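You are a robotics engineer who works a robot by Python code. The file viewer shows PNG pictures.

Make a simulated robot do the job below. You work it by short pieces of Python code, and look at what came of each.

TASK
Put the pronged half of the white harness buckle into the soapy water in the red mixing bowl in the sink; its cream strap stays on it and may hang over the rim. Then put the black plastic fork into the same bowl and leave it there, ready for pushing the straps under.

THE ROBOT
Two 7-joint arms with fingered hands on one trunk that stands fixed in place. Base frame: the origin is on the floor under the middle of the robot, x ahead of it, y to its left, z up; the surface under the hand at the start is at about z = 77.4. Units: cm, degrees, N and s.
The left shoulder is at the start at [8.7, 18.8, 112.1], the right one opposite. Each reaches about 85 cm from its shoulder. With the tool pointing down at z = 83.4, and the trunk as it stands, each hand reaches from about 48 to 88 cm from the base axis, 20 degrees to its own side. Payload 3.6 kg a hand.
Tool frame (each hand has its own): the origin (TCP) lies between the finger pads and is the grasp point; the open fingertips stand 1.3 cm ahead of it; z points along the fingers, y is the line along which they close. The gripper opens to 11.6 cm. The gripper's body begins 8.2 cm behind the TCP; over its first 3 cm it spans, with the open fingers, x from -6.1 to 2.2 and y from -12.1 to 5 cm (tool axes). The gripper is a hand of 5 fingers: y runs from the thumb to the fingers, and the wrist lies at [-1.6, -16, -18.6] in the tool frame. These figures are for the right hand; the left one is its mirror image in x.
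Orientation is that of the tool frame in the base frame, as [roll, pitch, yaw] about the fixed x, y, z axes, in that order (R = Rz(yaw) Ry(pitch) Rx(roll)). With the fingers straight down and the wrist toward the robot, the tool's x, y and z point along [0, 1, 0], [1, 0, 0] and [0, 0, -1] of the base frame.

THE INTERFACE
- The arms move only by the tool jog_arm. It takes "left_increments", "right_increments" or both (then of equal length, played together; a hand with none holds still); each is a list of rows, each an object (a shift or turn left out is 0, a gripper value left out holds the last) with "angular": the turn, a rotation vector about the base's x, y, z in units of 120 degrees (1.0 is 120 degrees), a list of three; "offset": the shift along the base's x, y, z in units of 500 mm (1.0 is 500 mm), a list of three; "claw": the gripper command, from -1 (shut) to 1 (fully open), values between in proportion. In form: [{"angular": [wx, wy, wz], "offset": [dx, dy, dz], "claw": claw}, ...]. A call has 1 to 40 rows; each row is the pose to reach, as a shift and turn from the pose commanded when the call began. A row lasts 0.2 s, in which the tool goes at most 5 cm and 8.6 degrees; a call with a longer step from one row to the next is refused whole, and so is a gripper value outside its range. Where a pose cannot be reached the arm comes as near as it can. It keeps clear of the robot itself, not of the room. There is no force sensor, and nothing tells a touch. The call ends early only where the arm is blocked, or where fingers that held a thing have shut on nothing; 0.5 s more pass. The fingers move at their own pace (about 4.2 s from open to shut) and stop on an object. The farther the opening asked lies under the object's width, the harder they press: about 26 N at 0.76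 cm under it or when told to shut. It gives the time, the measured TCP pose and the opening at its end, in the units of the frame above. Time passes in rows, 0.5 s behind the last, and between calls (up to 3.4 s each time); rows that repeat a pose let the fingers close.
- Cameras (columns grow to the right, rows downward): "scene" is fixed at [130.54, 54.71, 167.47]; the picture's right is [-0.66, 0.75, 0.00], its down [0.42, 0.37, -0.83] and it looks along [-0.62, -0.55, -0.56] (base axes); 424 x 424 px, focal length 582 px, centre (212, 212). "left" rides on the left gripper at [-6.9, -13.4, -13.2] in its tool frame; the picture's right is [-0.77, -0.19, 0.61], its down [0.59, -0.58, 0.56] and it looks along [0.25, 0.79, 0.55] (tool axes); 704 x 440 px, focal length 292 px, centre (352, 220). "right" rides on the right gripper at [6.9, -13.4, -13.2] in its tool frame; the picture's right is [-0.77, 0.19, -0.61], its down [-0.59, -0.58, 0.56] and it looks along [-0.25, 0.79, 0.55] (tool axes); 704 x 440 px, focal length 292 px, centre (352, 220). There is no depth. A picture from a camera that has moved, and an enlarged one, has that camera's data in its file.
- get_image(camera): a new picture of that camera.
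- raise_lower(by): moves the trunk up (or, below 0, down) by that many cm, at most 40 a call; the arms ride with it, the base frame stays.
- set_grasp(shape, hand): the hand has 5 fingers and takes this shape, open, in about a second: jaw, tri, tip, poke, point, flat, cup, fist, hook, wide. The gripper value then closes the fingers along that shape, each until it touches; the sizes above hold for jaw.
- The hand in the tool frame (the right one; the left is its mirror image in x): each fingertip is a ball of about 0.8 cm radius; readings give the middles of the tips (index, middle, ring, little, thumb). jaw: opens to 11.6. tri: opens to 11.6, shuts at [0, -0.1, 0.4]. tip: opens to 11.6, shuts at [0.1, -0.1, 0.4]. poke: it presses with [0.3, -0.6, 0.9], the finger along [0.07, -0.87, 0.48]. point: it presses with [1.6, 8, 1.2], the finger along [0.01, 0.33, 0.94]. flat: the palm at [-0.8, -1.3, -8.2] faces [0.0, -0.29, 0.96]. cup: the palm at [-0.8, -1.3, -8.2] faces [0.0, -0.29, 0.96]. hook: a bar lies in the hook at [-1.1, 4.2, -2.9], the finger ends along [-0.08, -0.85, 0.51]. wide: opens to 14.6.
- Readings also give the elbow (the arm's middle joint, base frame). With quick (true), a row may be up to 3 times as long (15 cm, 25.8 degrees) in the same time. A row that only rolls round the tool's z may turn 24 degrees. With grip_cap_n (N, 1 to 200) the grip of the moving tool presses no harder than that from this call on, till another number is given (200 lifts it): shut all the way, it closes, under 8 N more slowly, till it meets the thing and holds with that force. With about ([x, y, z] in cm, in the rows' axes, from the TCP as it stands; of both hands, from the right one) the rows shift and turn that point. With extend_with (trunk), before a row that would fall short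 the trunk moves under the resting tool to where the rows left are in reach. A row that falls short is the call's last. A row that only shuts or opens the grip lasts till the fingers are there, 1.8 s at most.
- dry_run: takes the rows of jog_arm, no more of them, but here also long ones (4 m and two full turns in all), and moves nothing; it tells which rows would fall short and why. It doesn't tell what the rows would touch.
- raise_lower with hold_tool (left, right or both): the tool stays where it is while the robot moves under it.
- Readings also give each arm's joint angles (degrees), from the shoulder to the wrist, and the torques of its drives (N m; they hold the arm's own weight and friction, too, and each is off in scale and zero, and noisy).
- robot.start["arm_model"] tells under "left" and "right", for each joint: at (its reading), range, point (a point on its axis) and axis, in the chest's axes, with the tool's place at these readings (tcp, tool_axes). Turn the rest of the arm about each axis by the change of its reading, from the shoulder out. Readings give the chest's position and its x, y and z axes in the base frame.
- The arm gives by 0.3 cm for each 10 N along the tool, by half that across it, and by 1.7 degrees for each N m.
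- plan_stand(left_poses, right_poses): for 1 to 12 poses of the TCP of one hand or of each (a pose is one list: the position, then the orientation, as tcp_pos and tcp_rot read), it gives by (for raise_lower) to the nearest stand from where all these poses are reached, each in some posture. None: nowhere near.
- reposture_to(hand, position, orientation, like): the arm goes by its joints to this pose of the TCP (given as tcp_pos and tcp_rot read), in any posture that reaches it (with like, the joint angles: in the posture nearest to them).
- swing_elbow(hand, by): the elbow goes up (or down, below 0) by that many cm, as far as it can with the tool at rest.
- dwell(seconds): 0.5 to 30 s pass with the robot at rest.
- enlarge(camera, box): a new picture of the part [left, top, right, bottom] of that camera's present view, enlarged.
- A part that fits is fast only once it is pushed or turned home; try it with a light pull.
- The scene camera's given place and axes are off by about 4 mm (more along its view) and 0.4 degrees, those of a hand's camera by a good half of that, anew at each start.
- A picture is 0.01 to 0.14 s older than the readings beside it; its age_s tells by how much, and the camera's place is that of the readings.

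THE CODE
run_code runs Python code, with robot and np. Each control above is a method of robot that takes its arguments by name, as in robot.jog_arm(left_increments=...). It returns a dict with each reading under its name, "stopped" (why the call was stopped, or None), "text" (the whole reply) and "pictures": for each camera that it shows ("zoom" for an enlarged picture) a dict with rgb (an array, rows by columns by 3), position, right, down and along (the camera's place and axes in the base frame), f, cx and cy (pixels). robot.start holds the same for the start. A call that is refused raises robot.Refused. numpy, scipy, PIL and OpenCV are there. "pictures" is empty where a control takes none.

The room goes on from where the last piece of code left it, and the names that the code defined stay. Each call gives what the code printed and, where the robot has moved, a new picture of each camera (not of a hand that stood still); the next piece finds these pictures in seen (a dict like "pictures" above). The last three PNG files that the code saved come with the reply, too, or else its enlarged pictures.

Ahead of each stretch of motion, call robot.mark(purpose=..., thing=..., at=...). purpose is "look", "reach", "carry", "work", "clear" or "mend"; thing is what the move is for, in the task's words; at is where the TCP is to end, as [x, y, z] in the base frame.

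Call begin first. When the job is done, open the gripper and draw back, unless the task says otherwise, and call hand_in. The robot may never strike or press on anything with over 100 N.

Request:
begin()

```text
The code runs in /workdir/runs/start0.
time: 0.0
left_tcp_pos: [55.18, 15.51, 110.24]
left_tcp_rot: [179.9, 0.1, 90.0]
left_gripper_width: 11.56
left_shape: jaw
left_fingertips: [[-0.92, 6.6, 0.47], [0.96, 6.62, 0.47], [2.78, 6.61, 0.0], [4.39, 6.6, -2.01], [-0.04, -6.76, 0.43]]
left_joint angles: [72.4, 50.8, -14.0, 120.4, 51.0, -115.1, 50.3]
left_joint torques: [14.75, 5.68, 4.33, 0.07, -1.14, 0.68, -0.03]
left_elbow: [34.52, 36.61, 107.92]
right_tcp_pos: [49.84, -32.98, 112.51]
right_tcp_rot: [-180.0, 0.0, 90.1]
right_gripper_width: 11.58
right_shape: jaw
right_fingertips: [[0.92, 6.6, 0.54], [-0.92, 6.61, 0.52], [-2.84, 6.56, -0.01], [-4.43, 6.64, -2.01], [-0.06, -6.69, 0.4]]
right_joint angles: [35.3, 91.8, 14.4, 117.3, 81.9, -85.0, 36.5]
right_joint torques: [5.74, 11.85, 8.56, -1.22, -0.44, 1.35, 0.02]
right_elbow: [15.02, -49.46, 114.87]
trunk travel left (down, up): [-30.6, 45.7]
chest position: [4.64, 0.06, 111.38]
chest axes: [[0.988, 0.0002, -0.1548], [-0.0002, 1.0, 0.0001], [0.1548, -0.0001, 0.988]]
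at 0 s; pictures: scene, right, left
```

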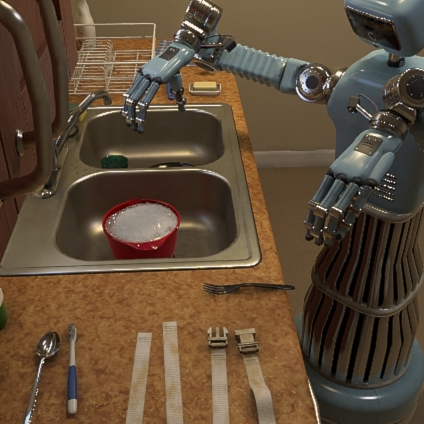

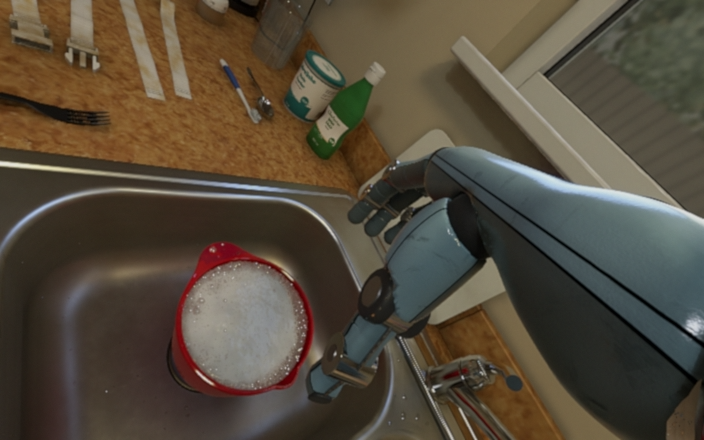

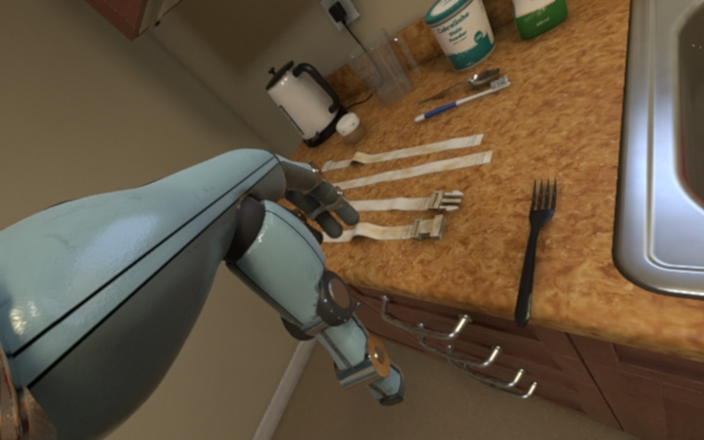

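```python
import json
print(robot.start.keys())
print(robot.start['arm_model'])
for k,v in robot.start['pictures'].items():
    print(k,{a:b for a,b in v.items() if a!='rgb'})
z1=robot.enlarge(camera='scene',box=[190,300,290,400])
z2=robot.enlarge(camera='scene',box=[190,240,310,340])
z3=robot.enlarge(camera='scene',box=[85,170,205,290])
print(z1['text'])
```

```text
dict_keys(['stopped', 'text', 'time', 'left_tcp_pos', 'left_tcp_rot', 'left_gripper_width', 'left_shape', 'left_fingertips', 'left_joint angles', 'left_joint torques', 'left_elbow', 'right_tcp_pos', 'right_tcp_rot', 'right_gripper_width', 'right_shape', 'right_fingertips', 'right_joint angles', 'right_joint torques', 'right_elbow', 'trunk travel left (down, up)', 'chest position', 'chest axes', 'pictures', 'arm_model'])
{'left': {'at': [72.45, 50.84, -14.03, 120.42, 50.97, -115.09, 50.34], 'range': [[-66.0, 170.0], [-23.0, 147.0], [-147.0, 147.0], [2.0, 144.0], [-164.0, 164.0], [-115.0, 115.0], [-172.0, 172.0]], 'point': [[1.96, 12.47, 0.01], [3.88, 18.86, 1.35], [11.31, 24.51, 0.64], [29.87, 36.37, 1.27], [32.12, 30.79, 8.84], [31.35, 17.14, 22.86], [35.96, 17.14, 19.85]], 'axis': [[0.0001, -0.9554, -0.2954], [0.3013, -0.2816, 0.911], [-0.7937, -0.6035, 0.0759], [0.4396, -0.6555, -0.6141], [0.0394, 0.6971, -0.7159], [-0.4202, -0.6384, -0.6449], [-0.8377, -0.0002, 0.5461]], 'slides': [False, False, False, False, False, False, False], 'tcp': [50.05, 15.52, 6.92], 'tool_axes': [[-0.0003, 1.0, -0.0001], [0.988, 0.0003, 0.1547], [0.1547, -0.0001, -0.988]]}, 'right': {'at': [35.28, 91.84, 14.37, 117.25, 81.91, -85.0, 36.52], 'range': [[-66.0, 170.0], [-23.0, 147.0], [-147.0, 147.0], [2.0, 144.0], [-164.0, 164.0], [-115.0, 115.0], [-172.0, 172.0]], 'point': [[1.96, -12.44, 0.01], [3.12, -19.14, 0.36], [4.55, -28.36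, 1.1], [9.79, -49.4, 4.98], [15.76, -46.27, 11.91], [25.74, -34.64, 24.1], [30.35, -34.64, 21.1]], 'axis': [[-0.0001, -0.9553, 0.2957], [-0.8162, -0.1707, -0.552], [0.1528, -0.9851, 0.0788], [-0.7424, -0.0618, 0.6671], [0.51, 0.5937, 0.6224], [0.3257, -0.803, 0.4991], [0.8376, 0.0002, -0.5464]], 'slides': [False, False, False, False, False, False, False], 'tcp': [44.44, -33.02, 8.16], 'tool_axes': [[-0.0007, 1.0, -0.0008], [0.988, 0.0008, 0.1544], [0.1544, -0.0007, -0.988]]}}
scene {'position': array([130.54,  54.71, 167.47]), 'right': array([-0.6593,  0.7518,  0.    ]), 'down': array([ 0.4218,  0.3699, -0.8278]), 'along': array([-0.6224, -0.5458, -0.561 ]), 'f': 582.5, 'cx': 212.0, 'cy': 212.0, 'age_s': 0.039}
right {'position': array([ 36.48, -26.29, 125.62]), 'right': array([ 0.1886, -0.7683,  0.6116]), 'down': array([-0.5767, -0.5908, -0.5642]), 'along': array([ 0.7949, -0.2463, -0.5545]), 'f': 292.4, 'cx': 352.0, 'cy': 220.0, 'age_s': 0.015}
left {'position': array([ 41.74,   8.54, 123.64]), 'right': array([-0.1871, -0.7689, -0.6113]), 'down': array([-0.5771,  0.5896, -0.565 ]), 'along': array([ 0.7949,  0.247 , -0.5541]), 'f': 292.4, 'cx': 352.0, 'cy': 220.0, 'age_s': 0.027}
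4.24 times; it has an f, cx and cy of its own
at 0 s; pictures: 002_zoom.png, 003_zoom.png, 004_zoom.png
```

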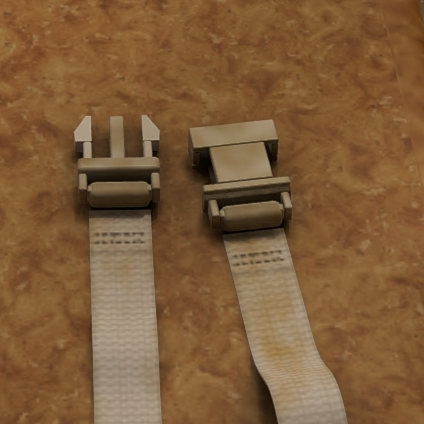

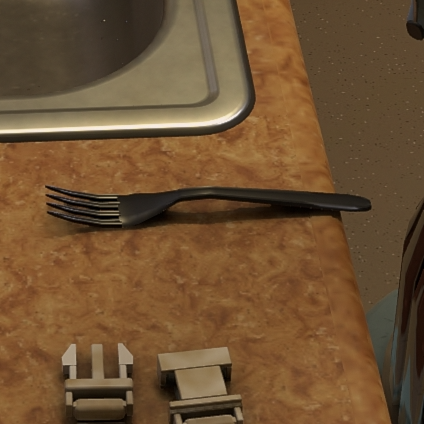

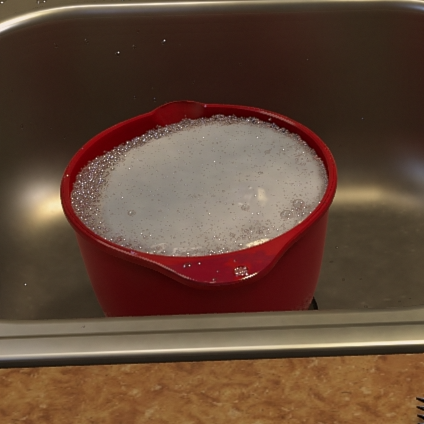

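```python
z4=robot.enlarge(camera='left',box=[310,120,510,260])
z5=robot.enlarge(camera='left',box=[440,170,640,335])
z6=robot.enlarge(camera='right',box=[0,0,200,140])
for z in [z1,z2,z3,z4,z5,z6]:
    print({a:(b if a!='rgb' else b.shape) for a,b in z['pictures']['zoom'].items()})
```

```text
{'position': array([130.54,  54.71, 167.47]), 'right': array([-0.6593,  0.7518,  0.    ]), 'down': array([ 0.4218,  0.3699, -0.8278]), 'along': array([-0.6224, -0.5458, -0.561 ]), 'f': 2469.7, 'cx': 93.3, 'cy': -373.1, 'age_s': 0.039, 'rgb': (424, 424, 3)}
{'position': array([130.54,  54.71, 167.47]), 'right': array([-0.6593,  0.7518,  0.    ]), 'down': array([ 0.4218,  0.3699, -0.8278]), 'along': array([-0.6224, -0.5458, -0.561 ]), 'f': 2058.0, 'cx': 77.7, 'cy': -63.6, 'age_s': 0.039, 'rgb': (424, 424, 3)}
{'position': array([130.54,  54.71, 167.47]), 'right': array([-0.6593,  0.7518,  0.    ]), 'down': array([ 0.4218,  0.3699, -0.8278]), 'along': array([-0.6224, -0.5458, -0.561 ]), 'f': 2058.0, 'cx': 448.7, 'cy': 148.4, 'age_s': 0.039, 'rgb': (424, 424, 3)}
{'position': array([ 41.74,   8.54, 123.64]), 'right': array([-0.1871, -0.7689, -0.6113]), 'down': array([-0.5771,  0.5896, -0.565 ]), 'along': array([ 0.7949,  0.247 , -0.5541]), 'f': 918.9, 'cx': 169.7, 'cy': 314.3, 'age_s': 0.027, 'rgb': (440, 704, 3)}
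{'position': array([ 41.74,   8.54, 123.64]), 'right': array([-0.1871, -0.7689, -0.6113]), 'down': array([-0.5771,  0.5896, -0.565 ]), 'along': array([ 0.7949,  0.247 , -0.5541]), 'f': 779.7, 'cx': -149.3, 'cy': 133.3, 'age_s': 0.027, 'rgb': (440, 704, 3)}
{'position': array([ 36.48, -26.29, 125.62]), 'right': array([ 0.1886, -0.7683,  0.6116]), 'down': array([-0.5767, -0.5908, -0.5642]), 'along': array([ 0.7949, -0.2463, -0.5545]), 'f': 918.9, 'cx': 1106.3, 'cy': 691.4, 'age_s': 0.015, 'rgb': (440, 704, 3)}
at 0 s; pictures: 005_zoom.png, 006_zoom.png, 007_zoom.png
```

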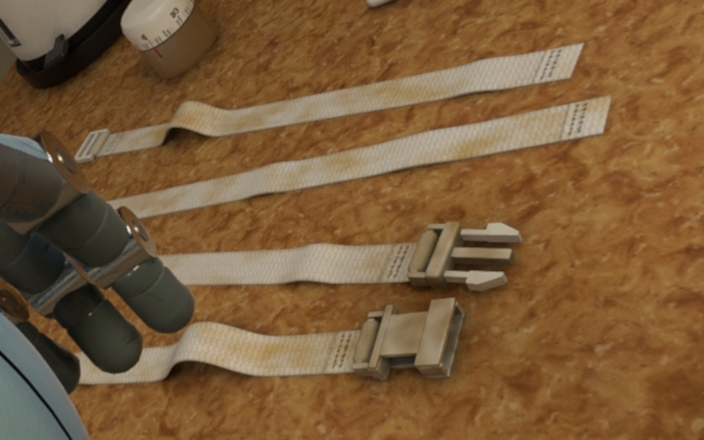

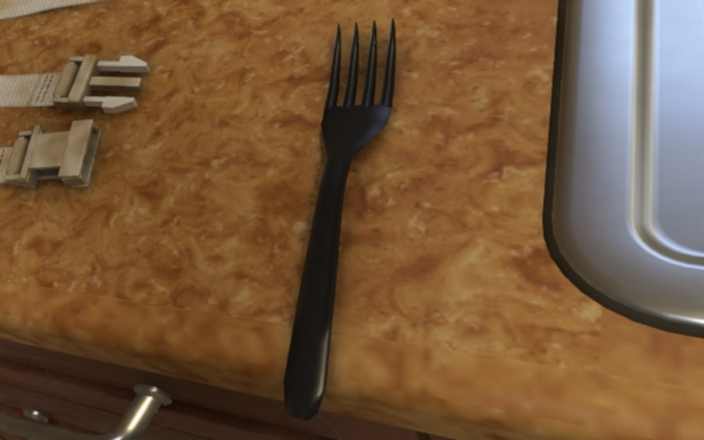

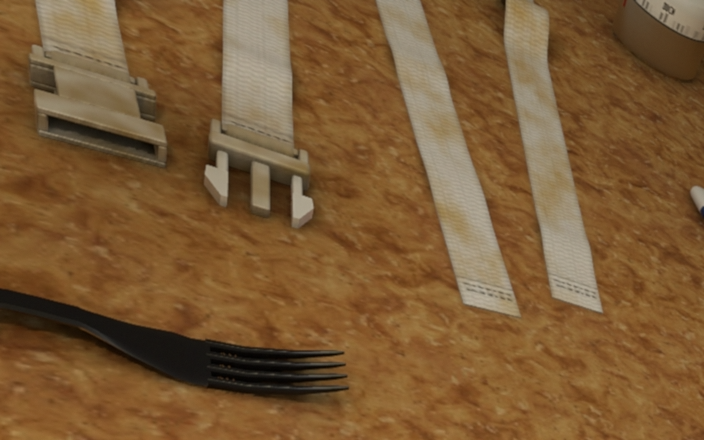

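```python
z7=robot.enlarge(camera='right',box=[140,230,340,410])
z8=robot.enlarge(camera='left',box=[390,175,490,250])
z9=robot.enlarge(camera='right',box=[40,10,140,85])
for z in [z7,z8,z9]:
    print({a:(b if a!='rgb' else b.shape) for a,b in z['pictures']['zoom'].items()})
```

```text
{'position': array([ 36.48, -26.29, 125.62]), 'right': array([ 0.1886, -0.7683,  0.6116]), 'down': array([-0.5767, -0.5908, -0.5642]), 'along': array([ 0.7949, -0.2463, -0.5545]), 'f': 714.7, 'cx': 625.8, 'cy': -24.4, 'age_s': 0.015, 'rgb': (440, 704, 3)}
{'position': array([ 41.74,   8.54, 123.64]), 'right': array([-0.1871, -0.7689, -0.6113]), 'down': array([-0.5771,  0.5896, -0.565 ]), 'along': array([ 0.7949,  0.247 , -0.5541]), 'f': 1715.4, 'cx': -164.3, 'cy': 264.0, 'age_s': 0.027, 'rgb': (440, 704, 3)}
{'position': array([ 36.48, -26.29, 125.62]), 'right': array([ 0.1886, -0.7683,  0.6116]), 'down': array([-0.5767, -0.5908, -0.5642]), 'along': array([ 0.7949, -0.2463, -0.5545]), 'f': 1715.4, 'cx': 1889.1, 'cy': 1232.0, 'age_s': 0.015, 'rgb': (440, 704, 3)}
at 0 s; pictures: 008_zoom.png, 009_zoom.png, 010_zoom.png
```

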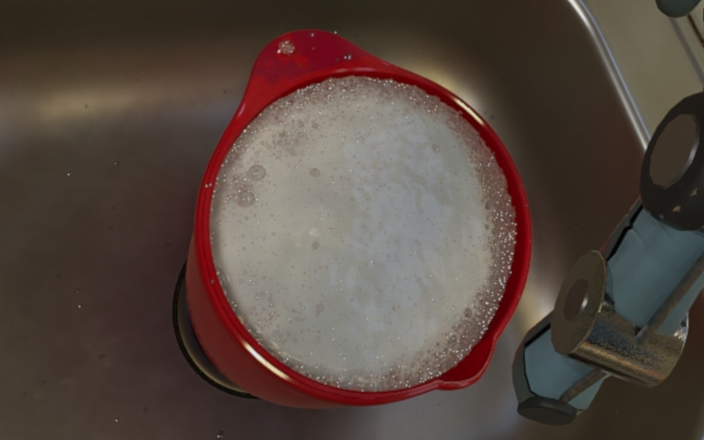

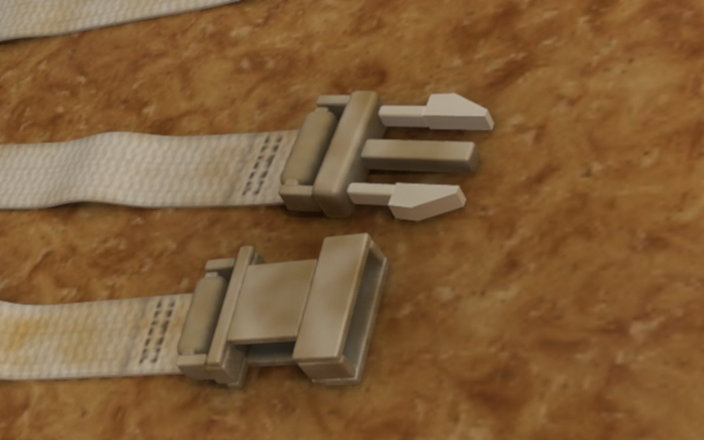

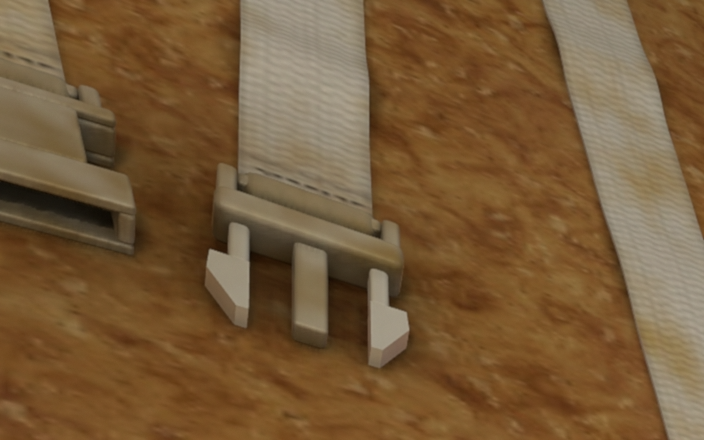

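```python
from scipy.spatial.transform import Rotation as Rot
from PIL import Image, ImageDraw
def P(z): return z['pictures']['zoom']
def ray(c,u,v):
    d=np.array(c['along'])+np.array(c['right'])*(u-c['cx'])/c['f']+np.array(c['down'])*(v-c['cy'])/c['f']
    return np.array(c['position'],float),d/np.linalg.norm(d)
def onz(c,u,v,z):
    o,d=ray(c,u,v); return o+d*(z-o[2])/d[2]
def tri(*obs):
    A=np.zeros((3,3));b=np.zeros(3);rs=[]
    for c,u,v in obs:
        o,d=ray(c,u,v);M=np.eye(3)-np.outer(d,d);A+=M;b+=M@o;rs.append((o,M))
    p=np.linalg.solve(A,b)
    return p.round(2),[round(float(np.linalg.norm(M@(p-o))),2) for o,M in rs]
def proj(c,p):
    q=np.array(p,float)-c['position'];w=q@c['along']
    return np.array([c['cx']+c['f']*(q@c['right'])/w,c['cy']+c['f']*(q@c['down'])/w])
S0,L0,R0=[robot.start['pictures'][k] for k in ['scene','left','right']]
print('prong far tip',tri((P(z1),87,116),(P(z8),489,112),(P(z9),378,349)))
print('prong near tip',tri((P(z1),146,115),(P(z8),461,188),(P(z9),242,307)))
print('mid tip',tri((P(z1),117,116),(P(z8),472,152),(P(z9),311,331)))
print('bar far top',tri((P(z1),79,162),(P(z8),365,93),(P(z9),401,255)))
print('bar near top',tri((P(z1),159,162),(P(z8),326,194),(P(z9),217,196)))
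print('strap2 end',tri((P(z4),611,96),(P(z6),521,317)),tri((P(z4),603,133),(P(z6),464,304)))
print('strap1 end',tri((P(z4),584,42),(P(z6),603,312)),tri((P(z4),571,78),(P(z6),553,297)))
print('fork tines',tri((P(z2),46,185),(P(z5),393,18),(P(z6),349,388)),tri((P(z2),47,211),(P(z5),338,24),(P(z6),345,352)))
print('fork end',tri((P(z2),371,205),(P(z5),301,418)))
print('fork root',tri((P(z2),120,196),(P(z5),391,107),(P(z6),208,386)),tri((P(z2),122,226),(P(z5),325,108),(P(z6),207,340)))
print('fork neck',tri((P(z2),200,190),(P(z5),333,185),(P(z6),75,314)))
print('female', tri((P(z1),189,127),(P(z8),368,235),(P(z9),130,208)), tri((P(z1),274,120),(P(z8),339,362),(P(z6),38,109)))
print('bowl handle tip',tri((P(z3),241,271),(P(z7),287,47)))
print('bowl spout',tri((P(z3),180,102),(P(z7),478,380)))
for pts in [[(219,350),(220,380),(221,423)],[(250,355),(258,385),(266,423)]]:
    print([onz(S0,u,v,77.5).round(1) for u,v in pts])
print('counter edge',[onz(S0,u,v,77.4).round(1) for u,v in [(283,280),(300,345),(316,410),(255,165)]])
print('sink rim',[onz(S0,u,v,77.6).round(1) for u,v in [(260,262),(0,275),(232,105),(82,110)]])
print('basin',[onz(S0,u,v,77.4).round(1) for u,v in [(237,230),(55,235),(140,259),(145,170),(228,182),(68,188)]])
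```

```text
prong far tip (array([74.85,  4.65, 92.03]), [0.68, 0.32, 0.4])
prong near tip (array([73.21,  6.42, 92.04]), [0.76, 0.39, 0.41])
mid tip (array([74.03,  5.58, 91.99]), [0.71, 0.31, 0.42])
bar far top (array([77.51,  6.59, 92.67]), [0.65, 0.26, 0.42])
bar near top (array([75.3 ,  8.99, 92.57]), [0.67, 0.32, 0.38])
strap2 end (array([79.7 , -3.27, 91.59]), [0.08, 0.08]) (array([77.8 , -1.64, 91.6 ]), [0.06, 0.06])
strap1 end (array([84.36, -4.72, 91.71]), [0.08, 0.08]) (array([82.69, -2.88, 91.64]), [0.1, 0.1])
fork tines (array([67.35, -4.02, 92.81]), [0.79, 0.33, 0.51]) (array([68.89, -2.53, 92.8 ]), [0.76, 0.3, 0.5])
fork end (array([55.33,  9.62, 91.23]), [0.61, 0.61])
fork root (array([64.39, -1.25, 91.65]), [0.84, 0.4, 0.49]) (array([66.21,  0.49, 91.69]), [0.8, 0.39, 0.46])
fork neck (array([62.45,  2.52, 92.62]), [1.05, 0.18, 1.12])
female (array([73.06,  8.78, 92.7 ]), [0.64, 0.32, 0.35]) (array([70.38, 11.1 , 92.57]), [0.68, 0.33, 0.41])
bowl handle tip (array([ 62.36, -23.33,  88.87]), [0.73, 0.73])
bowl spout (array([ 51.59, -40.8 ,  89.1 ]), [0.92, 0.92])
[array([67.5,  1.3, 77.5]), array([73.2,  6.5, 77.5]), array([80.4, 12.9, 77.5])]
[array([64.4,  6.9, 77.5]), array([69.3, 12.7, 77.5]), array([75.1, 19. , 77.5])]
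counter edge [array([41. , -1.6, 77.4]), array([55.4, 12.9, 77.4]), array([66.7, 24.1, 77.4]), array([  2. , -40.1,  77.4])]
sink rim [array([39.5, -9.6, 77.6]), array([ 84. , -53. ,  77.6]), array([-28.2, -74.5,  77.6]), array([  11.9, -113.4,   77.6])]
basin [array([ 32.6, -22.4,  77.4]), array([ 65.6, -56.6,  77.4]), array([ 57.8, -32.6,  77.4]), array([ 26.9, -63.7,  77.4]), array([ 15.5, -39.8,  77.4]), array([ 49. , -73. ,  77.4])]
at 0 s; pictures: none, as the robot has not moved
```

```python
from scipy.optimize import least_squares
import cv2
obs=[
 [('s',P(z1),87,116),('l',P(z8),489,112),('r',P(z9),378,349)],
 [('s',P(z1),146,115),('l',P(z8),461,188),('r',P(z9),242,307)],
 [('s',P(z1),117,116),('l',P(z8),472,152),('r',P(z9),311,331)],
 [('s',P(z1),79,162),('l',P(z8),365,93),('r',P(z9),401,255)],
 [('s',P(z1),159,162),('l',P(z8),326,194),('r',P(z9),217,196)],
 [('s',P(z2),46,185),('l',P(z5),393,18),('r',P(z6),349,388)],
 [('s',P(z2),47,211),('l',P(z5),338,24),('r',P(z6),345,352)],
 [('s',P(z2),120,196),('l',P(z5),391,107),('r',P(z6),208,386)],
 [('s',P(z2),122,226),('l',P(z5),325,108),('r',P(z6),207,340)],
 [('s',P(z1),189,127),('l',P(z8),368,235),('r',P(z9),130,208)],
 [('s',P(z1),274,120),('l',P(z8),339,362),('r',P(z6),38,109)],
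 [('s',P(z3),241,271),('r',P(z7),287,47)],
 [('l',P(z4),611,96),('r',P(z6),521,317),('s',S0,163.5,322)],
 [('l',P(z4),584,42),('r',P(z6),603,312),('s',S0,137.5,333)],
]
def corr(c,x):
    R=Rot.from_rotvec(np.radians(x[3:6])).as_matrix()
    d=dict(c);d['position']=c['position']+x[:3]
    for k in ['right','down','along']: d[k]=R@c[k]
    return d
idx={'s':0,'l':6,'r':12}
p0=np.array([tri(*[o[1:] for o in ob])[0] for ob in obs])
def res(x):
    r=[];pts=x[18:].reshape(-1,3)
    for ob,p in zip(obs,pts):
        for k,c,u,v in ob:
            cc=corr(c,x[idx[k]:idx[k]+6]);o,d=ray(cc,u,v)
            r+=list(np.cross(d,p-o)/0.06)
    r+=list(x[0:3]/0.4)+list(x[3:6]/0.4)+list(x[6:9]/0.22)+list(x[9:12]/0.22)+list(x[12:15]/0.22)+list(x[15:18]/0.22)
    return np.array(r)
sol=least_squares(res,np.r_[np.zeros(18),p0.ravel()])
X=sol.x;print(X[:18].reshape(3,6).round(2),sol.cost);print(X[18:].reshape(-1,3).round(2))
cS=lambda c:corr(c,X[0:6]); cL0=lambda c:corr(c,X[6:12]); cR0=lambda c:corr(c,X[12:18])
def topdown(c,z,xr,yr,s=10):
    # up = +x, left = +y
    xs=np.arange(xr[1],xr[0],-1/s);ys=np.arange(yr[1],yr[0],-1/s)
    Xg,Yg=np.meshgrid(xs,ys,indexing='ij')
    Q=np.stack([Xg,Yg,np.full_like(Xg,z)],-1)-c['position']
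    w=Q@c['along'];u=c['cx']+c['f']*(Q@c['right'])/w-0.5;v=c['cy']+c['f']*(Q@c['down'])/w-0.5
    u[w<0]=-10
    im=cv2.remap(np.ascontiguousarray(c['rgb']).astype(np.uint8),u.astype(np.float32),v.astype(np.float32),cv2.INTER_CUBIC)
    im=Image.fromarray(im);d=ImageDraw.Draw(im)
    st=10 if xr[1]-xr[0]>40 else (5 if xr[1]-xr[0]>20 else 2)
    for x in range(int(np.ceil(xr[0]/st)*st),int(xr[1])+1,st):
        d.line([(0,(xr[1]-x)*s),(im.width,(xr[1]-x)*s)],fill=(0,255,0));d.text((2,(xr[1]-x)*s),str(x),fill=(255,255,0))
    for y in range(int(np.ceil(yr[0]/st)*st),int(yr[1])+1,st):
        d.line([((yr[1]-y)*s,0),((yr[1]-y)*s,im.height)],fill=(0,255,0));d.text(((yr[1]-y)*s+2,2),str(y),fill=(255,255,0))
    return im
topdown(cS(S0),91.5,(30,115),(-55,45),8).save('a.png')
topdown(cL0(L0),91.5,(30,115),(-55,45),8).save('b.png')
topdown(cR0(R0),91.5,(30,115),(-55,45),8).save('c.png')
```

```text
[[ 0.03 -0.05  0.05 -0.19  0.04  0.64]
 [ 0.03 -0.03 -0.01  0.04 -0.06 -0.08]
 [-0.04  0.05 -0.01 -0.01  0.07 -0.05]] 8.232880398274574
[[ 75.01   4.29  92.1 ]
 [ 73.34   6.05  92.12]
 [ 74.18   5.21  92.06]
 [ 77.66   6.24  92.73]
 [ 75.41   8.62  92.66]
 [ 67.57  -4.41  92.84]
 [ 69.1   -2.91  92.83]
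 [ 64.57  -1.65  91.72]
 [ 66.38   0.1   91.77]
 [ 73.17   8.39  92.8 ]
 [ 70.45  10.69  92.7 ]
 [ 62.77 -23.88  88.92]
 [ 79.49  -3.3   91.71]
 [ 84.39  -4.76  91.67]]
at 0 s; pictures: a.png, b.png, c.png
```

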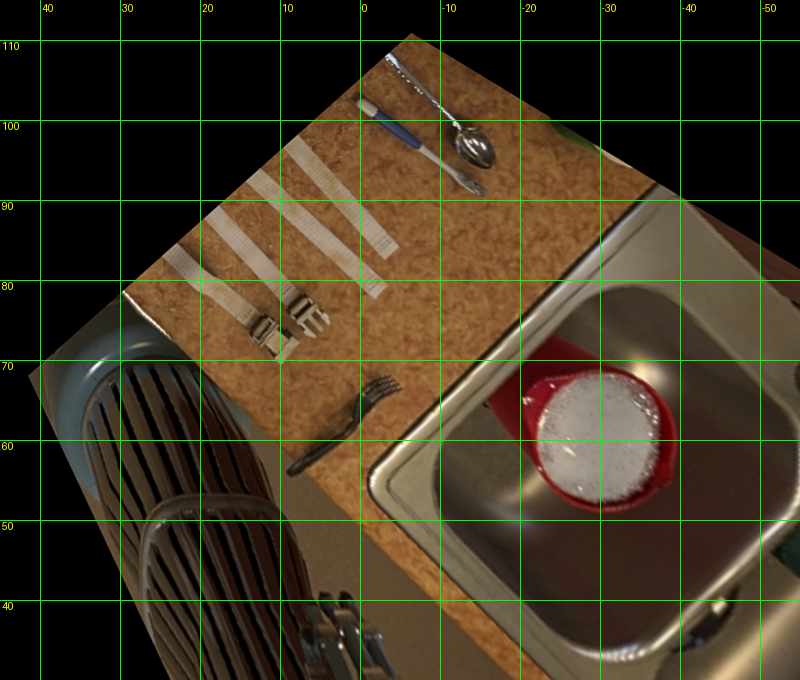

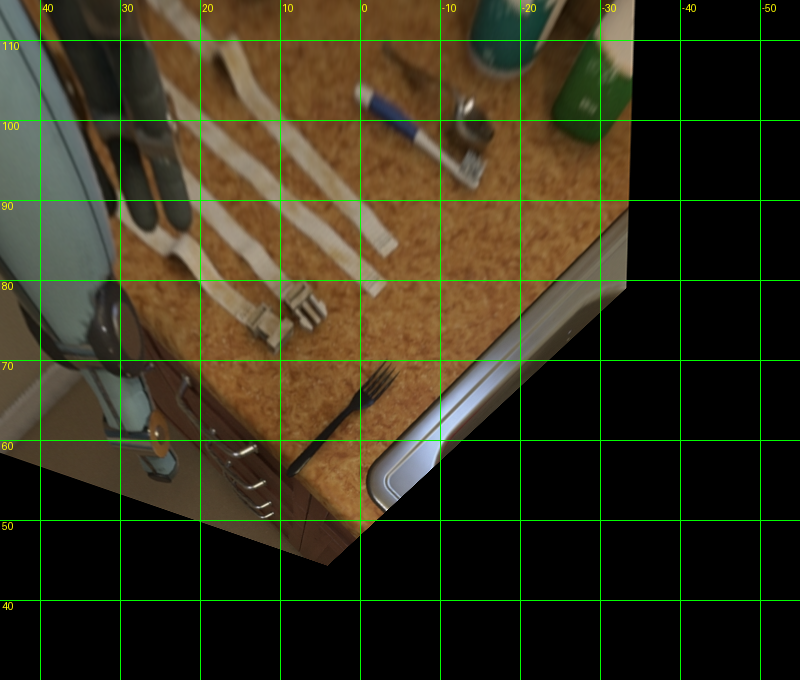

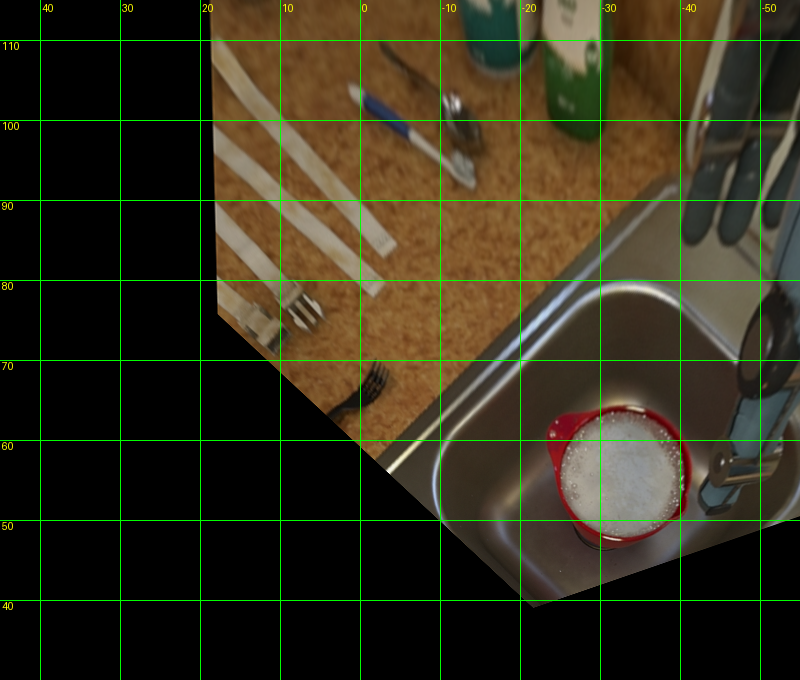

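```python
def hcat(ims):
    W=sum(i.width for i in ims);H=max(i.height for i in ims);o=Image.new('RGB',(W,H));x=0
    for i in ims:o.paste(i,(x,0));x+=i.width
    return o
hcat([topdown(cS(P(z1)),92.5,(68,84),(0,16),35),topdown(cL0(P(z8)),92.5,(68,84),(0,16),35)]).save('a.png')
hcat([topdown(cS(P(z2)),92.1,(53,71),(-6,12),32),topdown(cL0(P(z5)),92.1,(53,71),(-6,12),32)]).save('b.png')
hcat([topdown(cS(P(z3)),88.8,(42,72),(-48,-18),18),topdown(cR0(P(z7)),88.8,(42,72),(-48,-18),18)]).save('c.png')
```

```text
at 0 s; pictures: a.png, b.png, c.png
```

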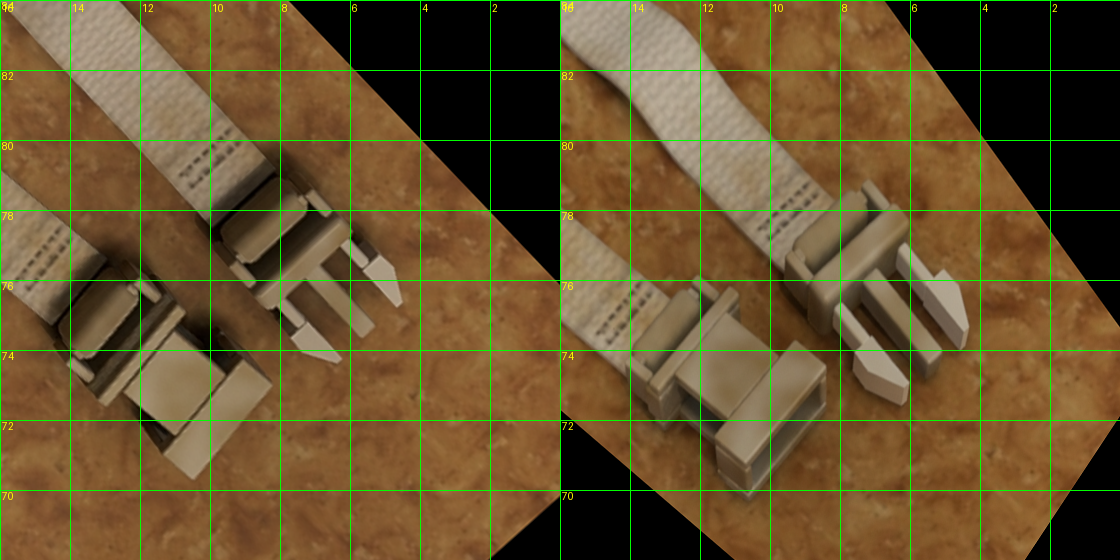

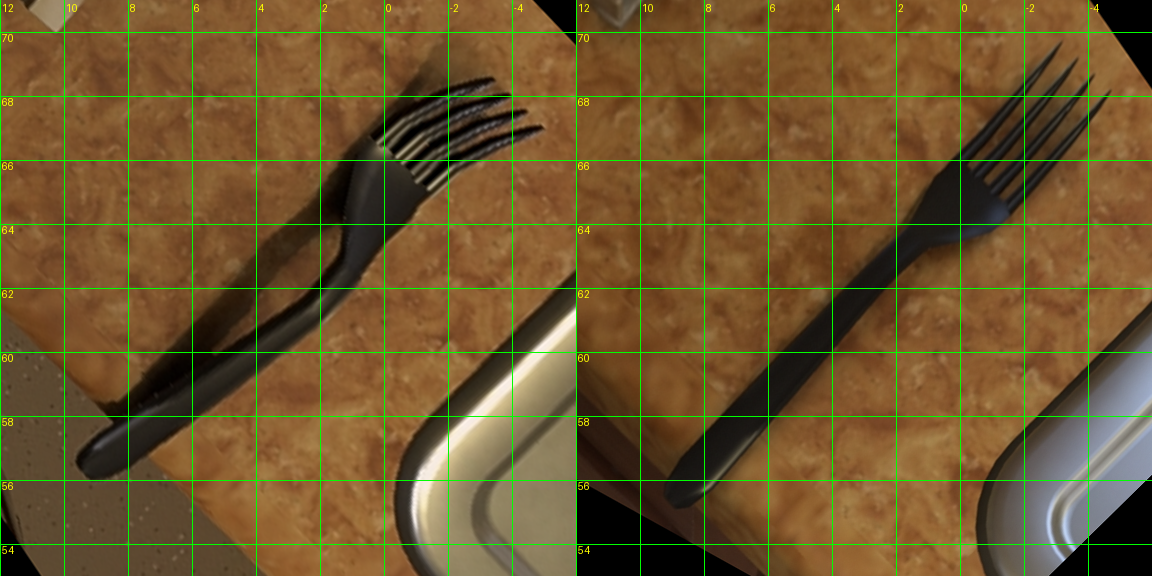

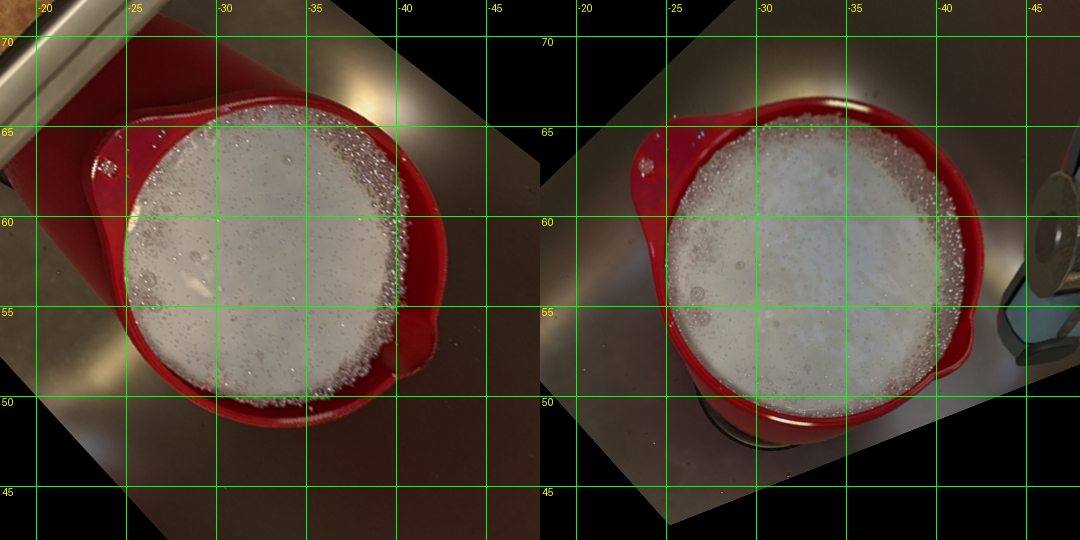

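```python
from scipy.interpolate import PchipInterpolator, CubicSpline
from scipy.spatial.transform import Slerp
state=dict(robot.start)
def RR(rpy): return Rot.from_euler('xyz',rpy,degrees=True)
def down(yaw): return RR([180,0,yaw])
def cur(h): return np.array(state[h+'_tcp_pos'],float),RR(state[h+'_tcp_rot'])
def claw(w): return float(np.clip(w/11.6*2-1,-1,1))
def row(h,p,R,w=None):
    p0,R0_=cur(h)
    r={'offset':[float(a) for a in (np.array(p)-p0)/50],'angular':[float(a) for a in np.degrees((R*R0_.inv()).as_rotvec())/120]}
    if w is not None: r['claw']=claw(w)
    return r
print(robot.dry_run(left_increments=[row('left',[76.9,7.7,98],down(44)),row('left',[76.9,7.7,93],down(44))]))
print(robot.dry_run(left_increments=[row('left',[76.9,7.7,93],down(44)),row('left',[76,6,110],down(44)),row('left',[70,-8,122],down(44)),row('left',[57.5,-33.5,122],down(40)),row('left',[57.5,-33.5,105],down(40)),row('left',[57.5,-33.5,89],down(40))])['text'])
print('faucet base',onz(cS(S0),48,190,92.5), 'tri', tri((cS(S0),55,165),(cR0(R0),490,372)), tri((cS(S0),48,190),(cR0(R0),432,385)))
print([onz(cS(S0),105,95,z).round(1) for z in (100,105,110)])
za=robot.enlarge(camera='left',box=[270,130,400,250])
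zb=robot.enlarge(camera='scene',box=[0,0,220,220])
```

```text
{'stopped': None, 'text': 'every row is in reach\nleft fingertips at the last pose, as now bent (base frame): [[80.8, 2.3, 92.7], [82.2, 3.6, 92.7], [83.5, 4.9, 93.2], [84.7, 6.0, 95.2], [72.3, 12.5, 92.8]]', 'every row is in reach': '', 'left fingertips at the last pose, as now bent (base frame)': [[80.8, 2.3, 92.7], [82.2, 3.6, 92.7], [83.5, 4.9, 93.2], [84.7, 6.0, 95.2], [72.3, 12.5, 92.8]], 'pictures': {}}
left hand would fall short: row 4, 5 (row 4: the arm would meet the robot's body; short by 8.0 cm and 1.0 degrees; another posture of the arm reaches the last pose; with extend_with the robot looks for a place from which the rows are in reach)
left fingertips at the last pose, as now bent (base frame): [[61.1, -39.1, 88.7], [62.5, -37.9, 88.7], [63.9, -36.8, 89.2], [65.1, -35.7, 91.2], [53.2, -28.4, 88.8]]
faucet base [ 67.29035561 -56.1592991   92.5       ] tri (array([ 61.23, -63.11,  98.49]), [3.94, 3.94]) (array([ 62.75, -65.58,  88.18]), [1.73, 1.73])
[array([ 31. , -77.4, 100. ]), array([ 38.4, -67.6, 105. ]), array([ 45.7, -57.8, 110. ])]
at 0 s; pictures: scene, 013_zoom.png, 014_zoom.png
```

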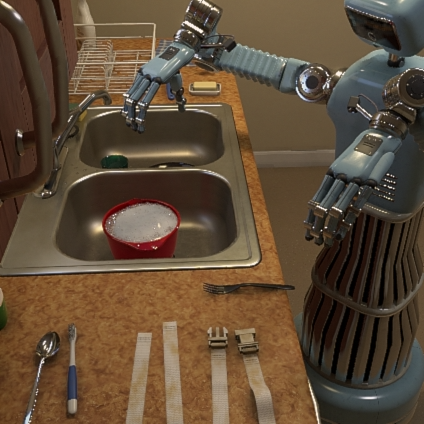

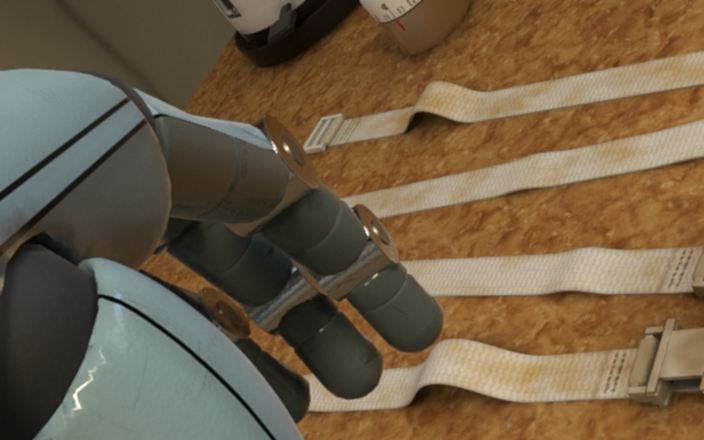

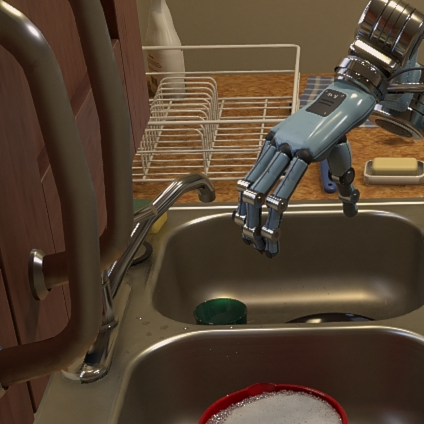

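```python
zc=robot.enlarge(camera='right',box=[400,330,576,440])
cb=cS(P(zb));cr=cR0(R0)
print('lever',tri((cb,143,210),(cr,514,382)))
print('base',onz(cb,88,368,92.5),onz(cr,432,385,92.5))
for uv in [(110,275),(125,250),(140,232),(155,212),(170,195),(190,182)]:
    print(uv,tri((cb,*uv),(cr,503,438)))
AM=robot.start['arm_model']
def fk(h,q,full=False):
    m=AM[h];T=np.eye(4);pts=[]
    for i in range(7):
        a=np.array(m['axis'][i]);p=np.array(m['point'][i])
        pts.append(T[:3,:3]@p+T[:3,3])
        R=Rot.from_rotvec(a/np.linalg.norm(a)*np.radians(q[i]-m['at'][i])).as_matrix()
        M=np.eye(4);M[:3,:3]=R;M[:3,3]=p-R@p;T=T@M
    C=np.array(state['chest axes']).T;c=np.array(state['chest position'])
    p=C@(T[:3,:3]@np.array(m['tcp'])+T[:3,3])+c
    R=C@T[:3,:3]@np.array(m['tool_axes']).T
    if full: return p,Rot.from_matrix(R),np.array([C@a+c for a in pts])
    return p,Rot.from_matrix(R)
def ik(h,p,R,q0):
    rg=np.array(AM[h]['range']);q0=np.clip(q0,rg[:,0]+.01,rg[:,1]-.01)
    def f(q):
        a,b=fk(h,q);return np.r_[a-p,np.degrees((b*R.inv()).as_rotvec())*0.3,(q-q0)*0.002]
    s=least_squares(f,q0,bounds=(rg[:,0],rg[:,1]));return s.x,np.linalg.norm(s.fun[:6])
q=np.array(state['left_joint angles']);print(fk('left',q,True)[2].round(1))
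for p,y in [([76.9,7.7,98],44),([76.9,7.7,93],44),([70,-8,120],44),([57.5,-33.5,120],40),([57.5,-33.5,89],40)]:
    q,e=ik('left',np.array(p),down(y),q);print(p,q.round(0),round(e,2),fk('left',q,True)[2][[3,5]].round(1).tolist())
print(robot.dry_run(right_increments=[row('right',[36,-48,118],down(120))])['text'])
print(robot.dry_run(left_increments=[row('left',[76.9,7.7,93],down(44)),row('left',[76,6,110],down(44)),row('left',[70,-8,122],down(44)),row('left',[57.5,-33.5,122],down(40)),row('left',[57.5,-33.5,105],down(40)),row('left',[56,-36,89],down(40))],right_increments=[row('right',[36,-48,118],down(120))]*6)['text'])
```

```text
lever (array([ 54.96, -58.35, 108.88]), [0.22, 0.22])
base [ 67.92683758 -56.22495918  92.5       ] [ 60.80535973 -63.31541374  92.5       ]
(110, 275) (array([ 55.03, -69.34,  97.69]), [1.45, 1.45])
(125, 250) (array([ 53.55, -66.37, 100.79]), [0.35, 0.35])
(140, 232) (array([ 52.3 , -63.69, 103.19]), [0.31, 0.31])
(155, 212) (array([ 51.05, -60.99, 105.7 ]), [1.06, 1.06])
(170, 195) (array([ 49.9 , -58.45, 107.9 ]), [1.62, 1.62])
(190, 182) (array([ 48.62, -55.47, 109.93]), [1.8, 1.8])
[[  6.6  12.5 111.1]
 [  8.7  18.9 112.1]
 [ 15.9  24.6 110.3]
 [ 34.3  36.4 108. ]
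 [ 37.7  30.9 115.1]
 [ 39.2  17.2 129.1]
 [ 43.3  17.2 125.4]]
[76.9, 7.7, 98] [ 83.  27. -13.  41.  62. -72. -35.] 0.01 [[39.5, 23.7, 108.2], [66.9, 20.3, 116.6]]
[76.9, 7.7, 93] [ 78.  26. -13.  41.  62. -68. -37.] 0.0 [[38.9, 23.8, 105.3], [66.9, 20.3, 111.6]]
[70, -8, 120] [110.  19. -17.  37.  57. -83. -12.] 0.0 [[38.8, 14.6, 121.7], [60.0, 4.6, 138.6]]
[57.5, -33.5, 120] [133.  -8. -21.  11.  57. -68.  -1.] 0.23 [[29.1, -1.6, 126.7], [48.2, -20.0, 138.4]]
[57.5, -33.5, 89] [ 82.  -8. -43.  55.  35. -59.  18.] 0.0 [[34.9, 4.8, 102.2], [48.5, -20.2, 107.6]]
every row is in reach
right fingertips at the last pose, as now bent (base frame): [[41.3, -44.0, 117.5], [42.2, -45.6, 117.5], [43.1, -47.2, 118.0], [43.9, -48.6, 120.0], [30.2, -51.4, 117.6]]
left hand would fall short: row 4, 5 (row 4: the arm would meet the robot's body; short by 8.0 cm and 1.0 degrees; another posture of the arm reaches the last pose; with extend_with the robot looks for a place from which the rows are in reach)
left fingertips at the last pose, as now bent (base frame): [[59.6, -41.6, 88.7], [61.0, -40.4, 88.7], [62.4, -39.3, 89.2], [63.6, -38.2, 91.2], [51.7, -30.9, 88.8]]
right fingertips at the last pose, as now bent (base frame): [[41.3, -44.0, 117.5], [42.2, -45.6, 117.5], [43.1, -47.2, 118.0], [43.9, -48.6, 120.0], [30.2, -51.4, 117.6]]
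at 0 s; pictures: scene, 016_zoom.png
```

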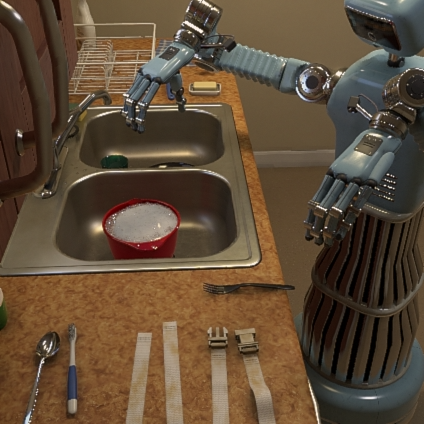

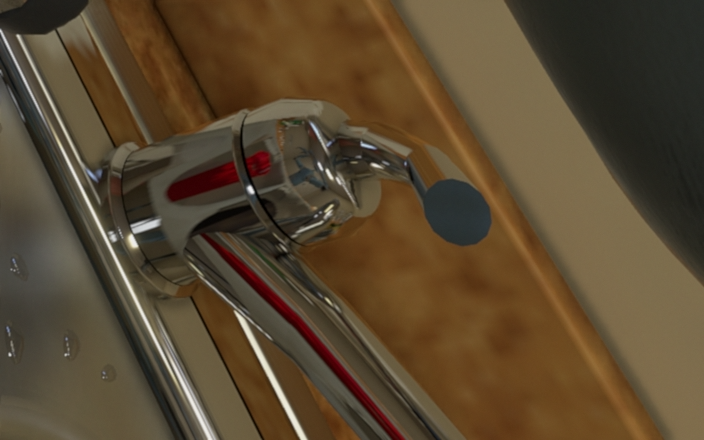

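```python
def path(h,wps,n,ease=True):
    """wps: list of (pos,Rot,width[,t]); smooth rows through them"""
    p0,Ra=cur(h);w0=cmdw[h]
    Ps=[p0]+[np.array(w[0],float) for w in wps];Rs=[Ra]+[w[1] for w in wps];Ws=[w0]+[w[2] for w in wps]
    if len(wps[0])>3: t=np.array([0]+[w[3] for w in wps],float)
    else:
        d=[max(np.linalg.norm(Ps[i+1]-Ps[i]),np.degrees((Rs[i+1]*Rs[i].inv()).magnitude())*0.58,1e-3) for i in range(len(wps))]
        t=np.r_[0,np.cumsum(d)]
    t=t/t[-1]
    fp=PchipInterpolator(t,np.array(Ps));fr=PchipInterpolator(t,np.array([(R*Ra.inv()).as_rotvec() for R in Rs]));fw=PchipInterpolator(t,Ws)
    s=np.arange(1,n+1)/n
    if ease: s=0.3*s+0.7*(3*s**2-2*s**3)
    poses=[(fp(a),Rot.from_rotvec(fr(a))*Ra,float(fw(a))) for a in s]
    pp=[(p0,Ra)]+[a[:2] for a in poses]
    print(h,'max step',max(np.linalg.norm(pp[i+1][0]-pp[i][0]) for i in range(n)).round(2),'cm',np.degrees(max((pp[i+1][1]*pp[i][1].inv()).magnitude() for i in range(n))).round(1),'deg')
    return [row(h,*a) for a in poses]
cmdw={'left':11.6,'right':11.6}
def go(left=None,right=None,**kw):
    a={}
    if left: a['left_increments']=left
    if right: a['right_increments']=right
    r=robot.jog_arm(**a,**kw)
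    state.update({k:v for k,v in r.items() if k!='pictures'})
    for h,rows in (('left',left),('right',right)):
        if rows and 'claw' in rows[-1]: cmdw[h]=(rows[-1]['claw']+1)/2*11.6
    print(r['text']);return r
Lr=path('left',[([70,10,104],down(55),6.2),([76.95,7.65,96.5],down(44),4.4)],15)
Rr=path('right',[([36,-48,118],down(120),11.6)],15)
d=robot.dry_run(left_increments=Lr,right_increments=Rr);print(d['text'])
if 'every row' in d['text']:
    robot.mark(purpose='reach',thing='pronged half of the white harness buckle',at=[76.95,7.65,93.0])
    r=go(Lr,Rr)
```

```text
left max step 2.39 cm 4.5 deg
right max step 1.9 cm 2.7 deg
every row is in reach
left fingertips at the last pose, as now bent (base frame): [[80.9, 2.3, 96.2], [82.3, 3.6, 96.2], [83.6, 4.8, 96.7], [84.7, 6.0, 98.7], [72.3, 12.5, 96.3]]
right fingertips at the last pose, as now bent (base frame): [[41.3, -44.0, 117.5], [42.2, -45.6, 117.5], [43.1, -47.2, 118.0], [43.9, -48.6, 120.0], [30.2, -51.4, 117.6]]
time: 3.6
left_tcp_pos: [77.17, 7.65, 96.8]
left_tcp_rot: [-180.0, 0.1, 44.1]
left_gripper_width: 4.44
left_shape: jaw
left_fingertips: [[-0.82, 2.9, 0.43], [0.99, 2.94, 0.45], [2.8, 2.98, -0.08], [4.47, 3.22, -1.63], [-0.02, -3.12, 0.48]]
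left_joint angles: [83.0, 30.8, -24.5, 41.0, 72.4, -66.8, -33.2]
left_joint torques: [20.7, 5.95, 3.39, 6.94, 0.7, 0.98, -0.01]
left_elbow: [39.57, 24.94, 108.68]
right_tcp_pos: [35.88, -48.17, 117.92]
right_tcp_rot: [180.0, 0.0, 119.8]
right_gripper_width: 11.58
right_shape: jaw
right_fingertips: [[0.92, 6.6, 0.54], [-0.92, 6.61, 0.52], [-2.84, 6.56, -0.01], [-4.43, 6.64, -2.01], [-0.06, -6.69, 0.4]]
right_joint angles: [0.6, 88.5, 67.1, 83.2, 109.5, -106.5, -23.3]
right_joint torques: [2.72, 16.06, 6.56, 1.62, 0.48, 1.46, -0.14]
right_elbow: [8.25, -50.33, 112.61]
left joints allow a turn about the tool's z of: [0.0, -90.0]
right joints allow a turn about the tool's z of: [80.0, -40.0]
trunk travel left (down, up): [-30.6, 45.7]
chest position: [4.61, 0.09, 111.37]
chest axes: [[0.9878, 0.0001, -0.1554], [-0.0001, 1.0, 0.0004], [0.1554, -0.0003, 0.9878]]
at 4 s; pictures: scene, right, left
```

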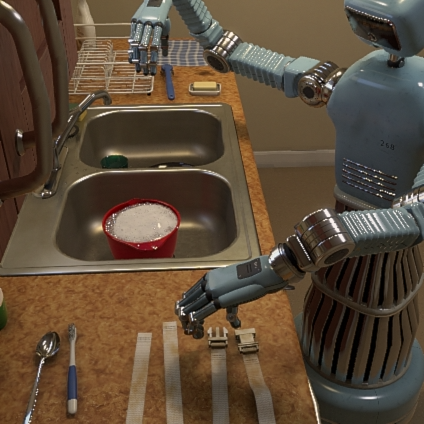

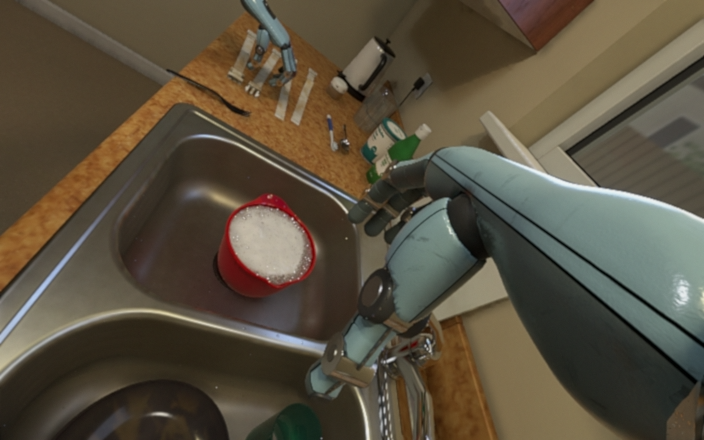

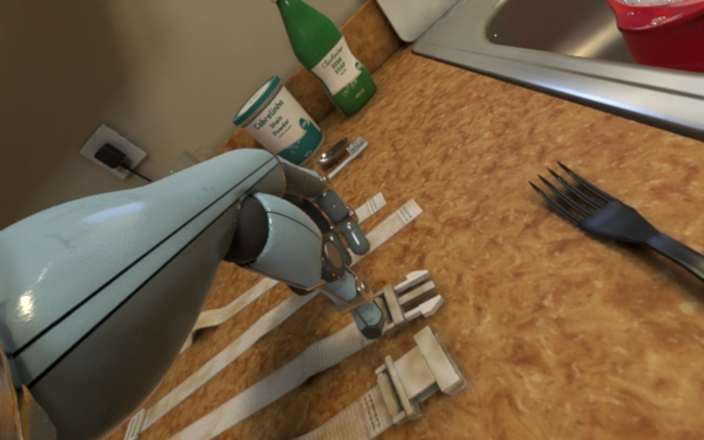

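```python
L1=seen['left'];R1=seen['right']
y1=robot.enlarge(camera='left',box=[300,230,500,430])
y2=robot.enlarge(camera='scene',box=[170,275,270,375])
y3=robot.enlarge(camera='right',box=[200,15,340,125])
print(robot.dry_run(left_increments=[row('left',[76.9,7.7,93],down(44)),row('left',[76,6,110],down(44)),row('left',[70,-8,122],down(44)),row('left',[57.5,-33.5,122],down(40)),row('left',[57.5,-33.5,105],down(40)),row('left',[56,-36,89],down(40))])['text'])
print(robot.dry_run(left_increments=[row('left',[76.9,7.7,93],down(44)),row('left',[76,6,110],down(44)),row('left',[70,-8,115],down(44)),row('left',[57.5,-33.5,115],down(35)),row('left',[57.5,-33.5,105],down(35)),row('left',[56,-36,89],down(35))])['text'])
```

```text
left hand would fall short: row 4, 5 (row 4: the arm would meet the robot's body; short by 6.4 cm and 1.0 degrees; another posture of the arm reaches the last pose; with extend_with the robot looks for a place from which the rows are in reach)
left fingertips at the last pose, as now bent (base frame): [[57.0, -38.7, 88.5], [58.5, -37.7, 88.5], [59.8, -36.6, 89.0], [61.3, -35.7, 90.5], [53.8, -33.6, 88.4]]
every row is in reach
left fingertips at the last pose, as now bent (base frame): [[56.8, -38.8, 88.5], [58.3, -37.9, 88.5], [59.7, -36.9, 89.0], [61.3, -36.2, 90.5], [54.0, -33.5, 88.4]]
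at 4 s; pictures: scene, 023_zoom.png, 024_zoom.png, 025_zoom.png
```

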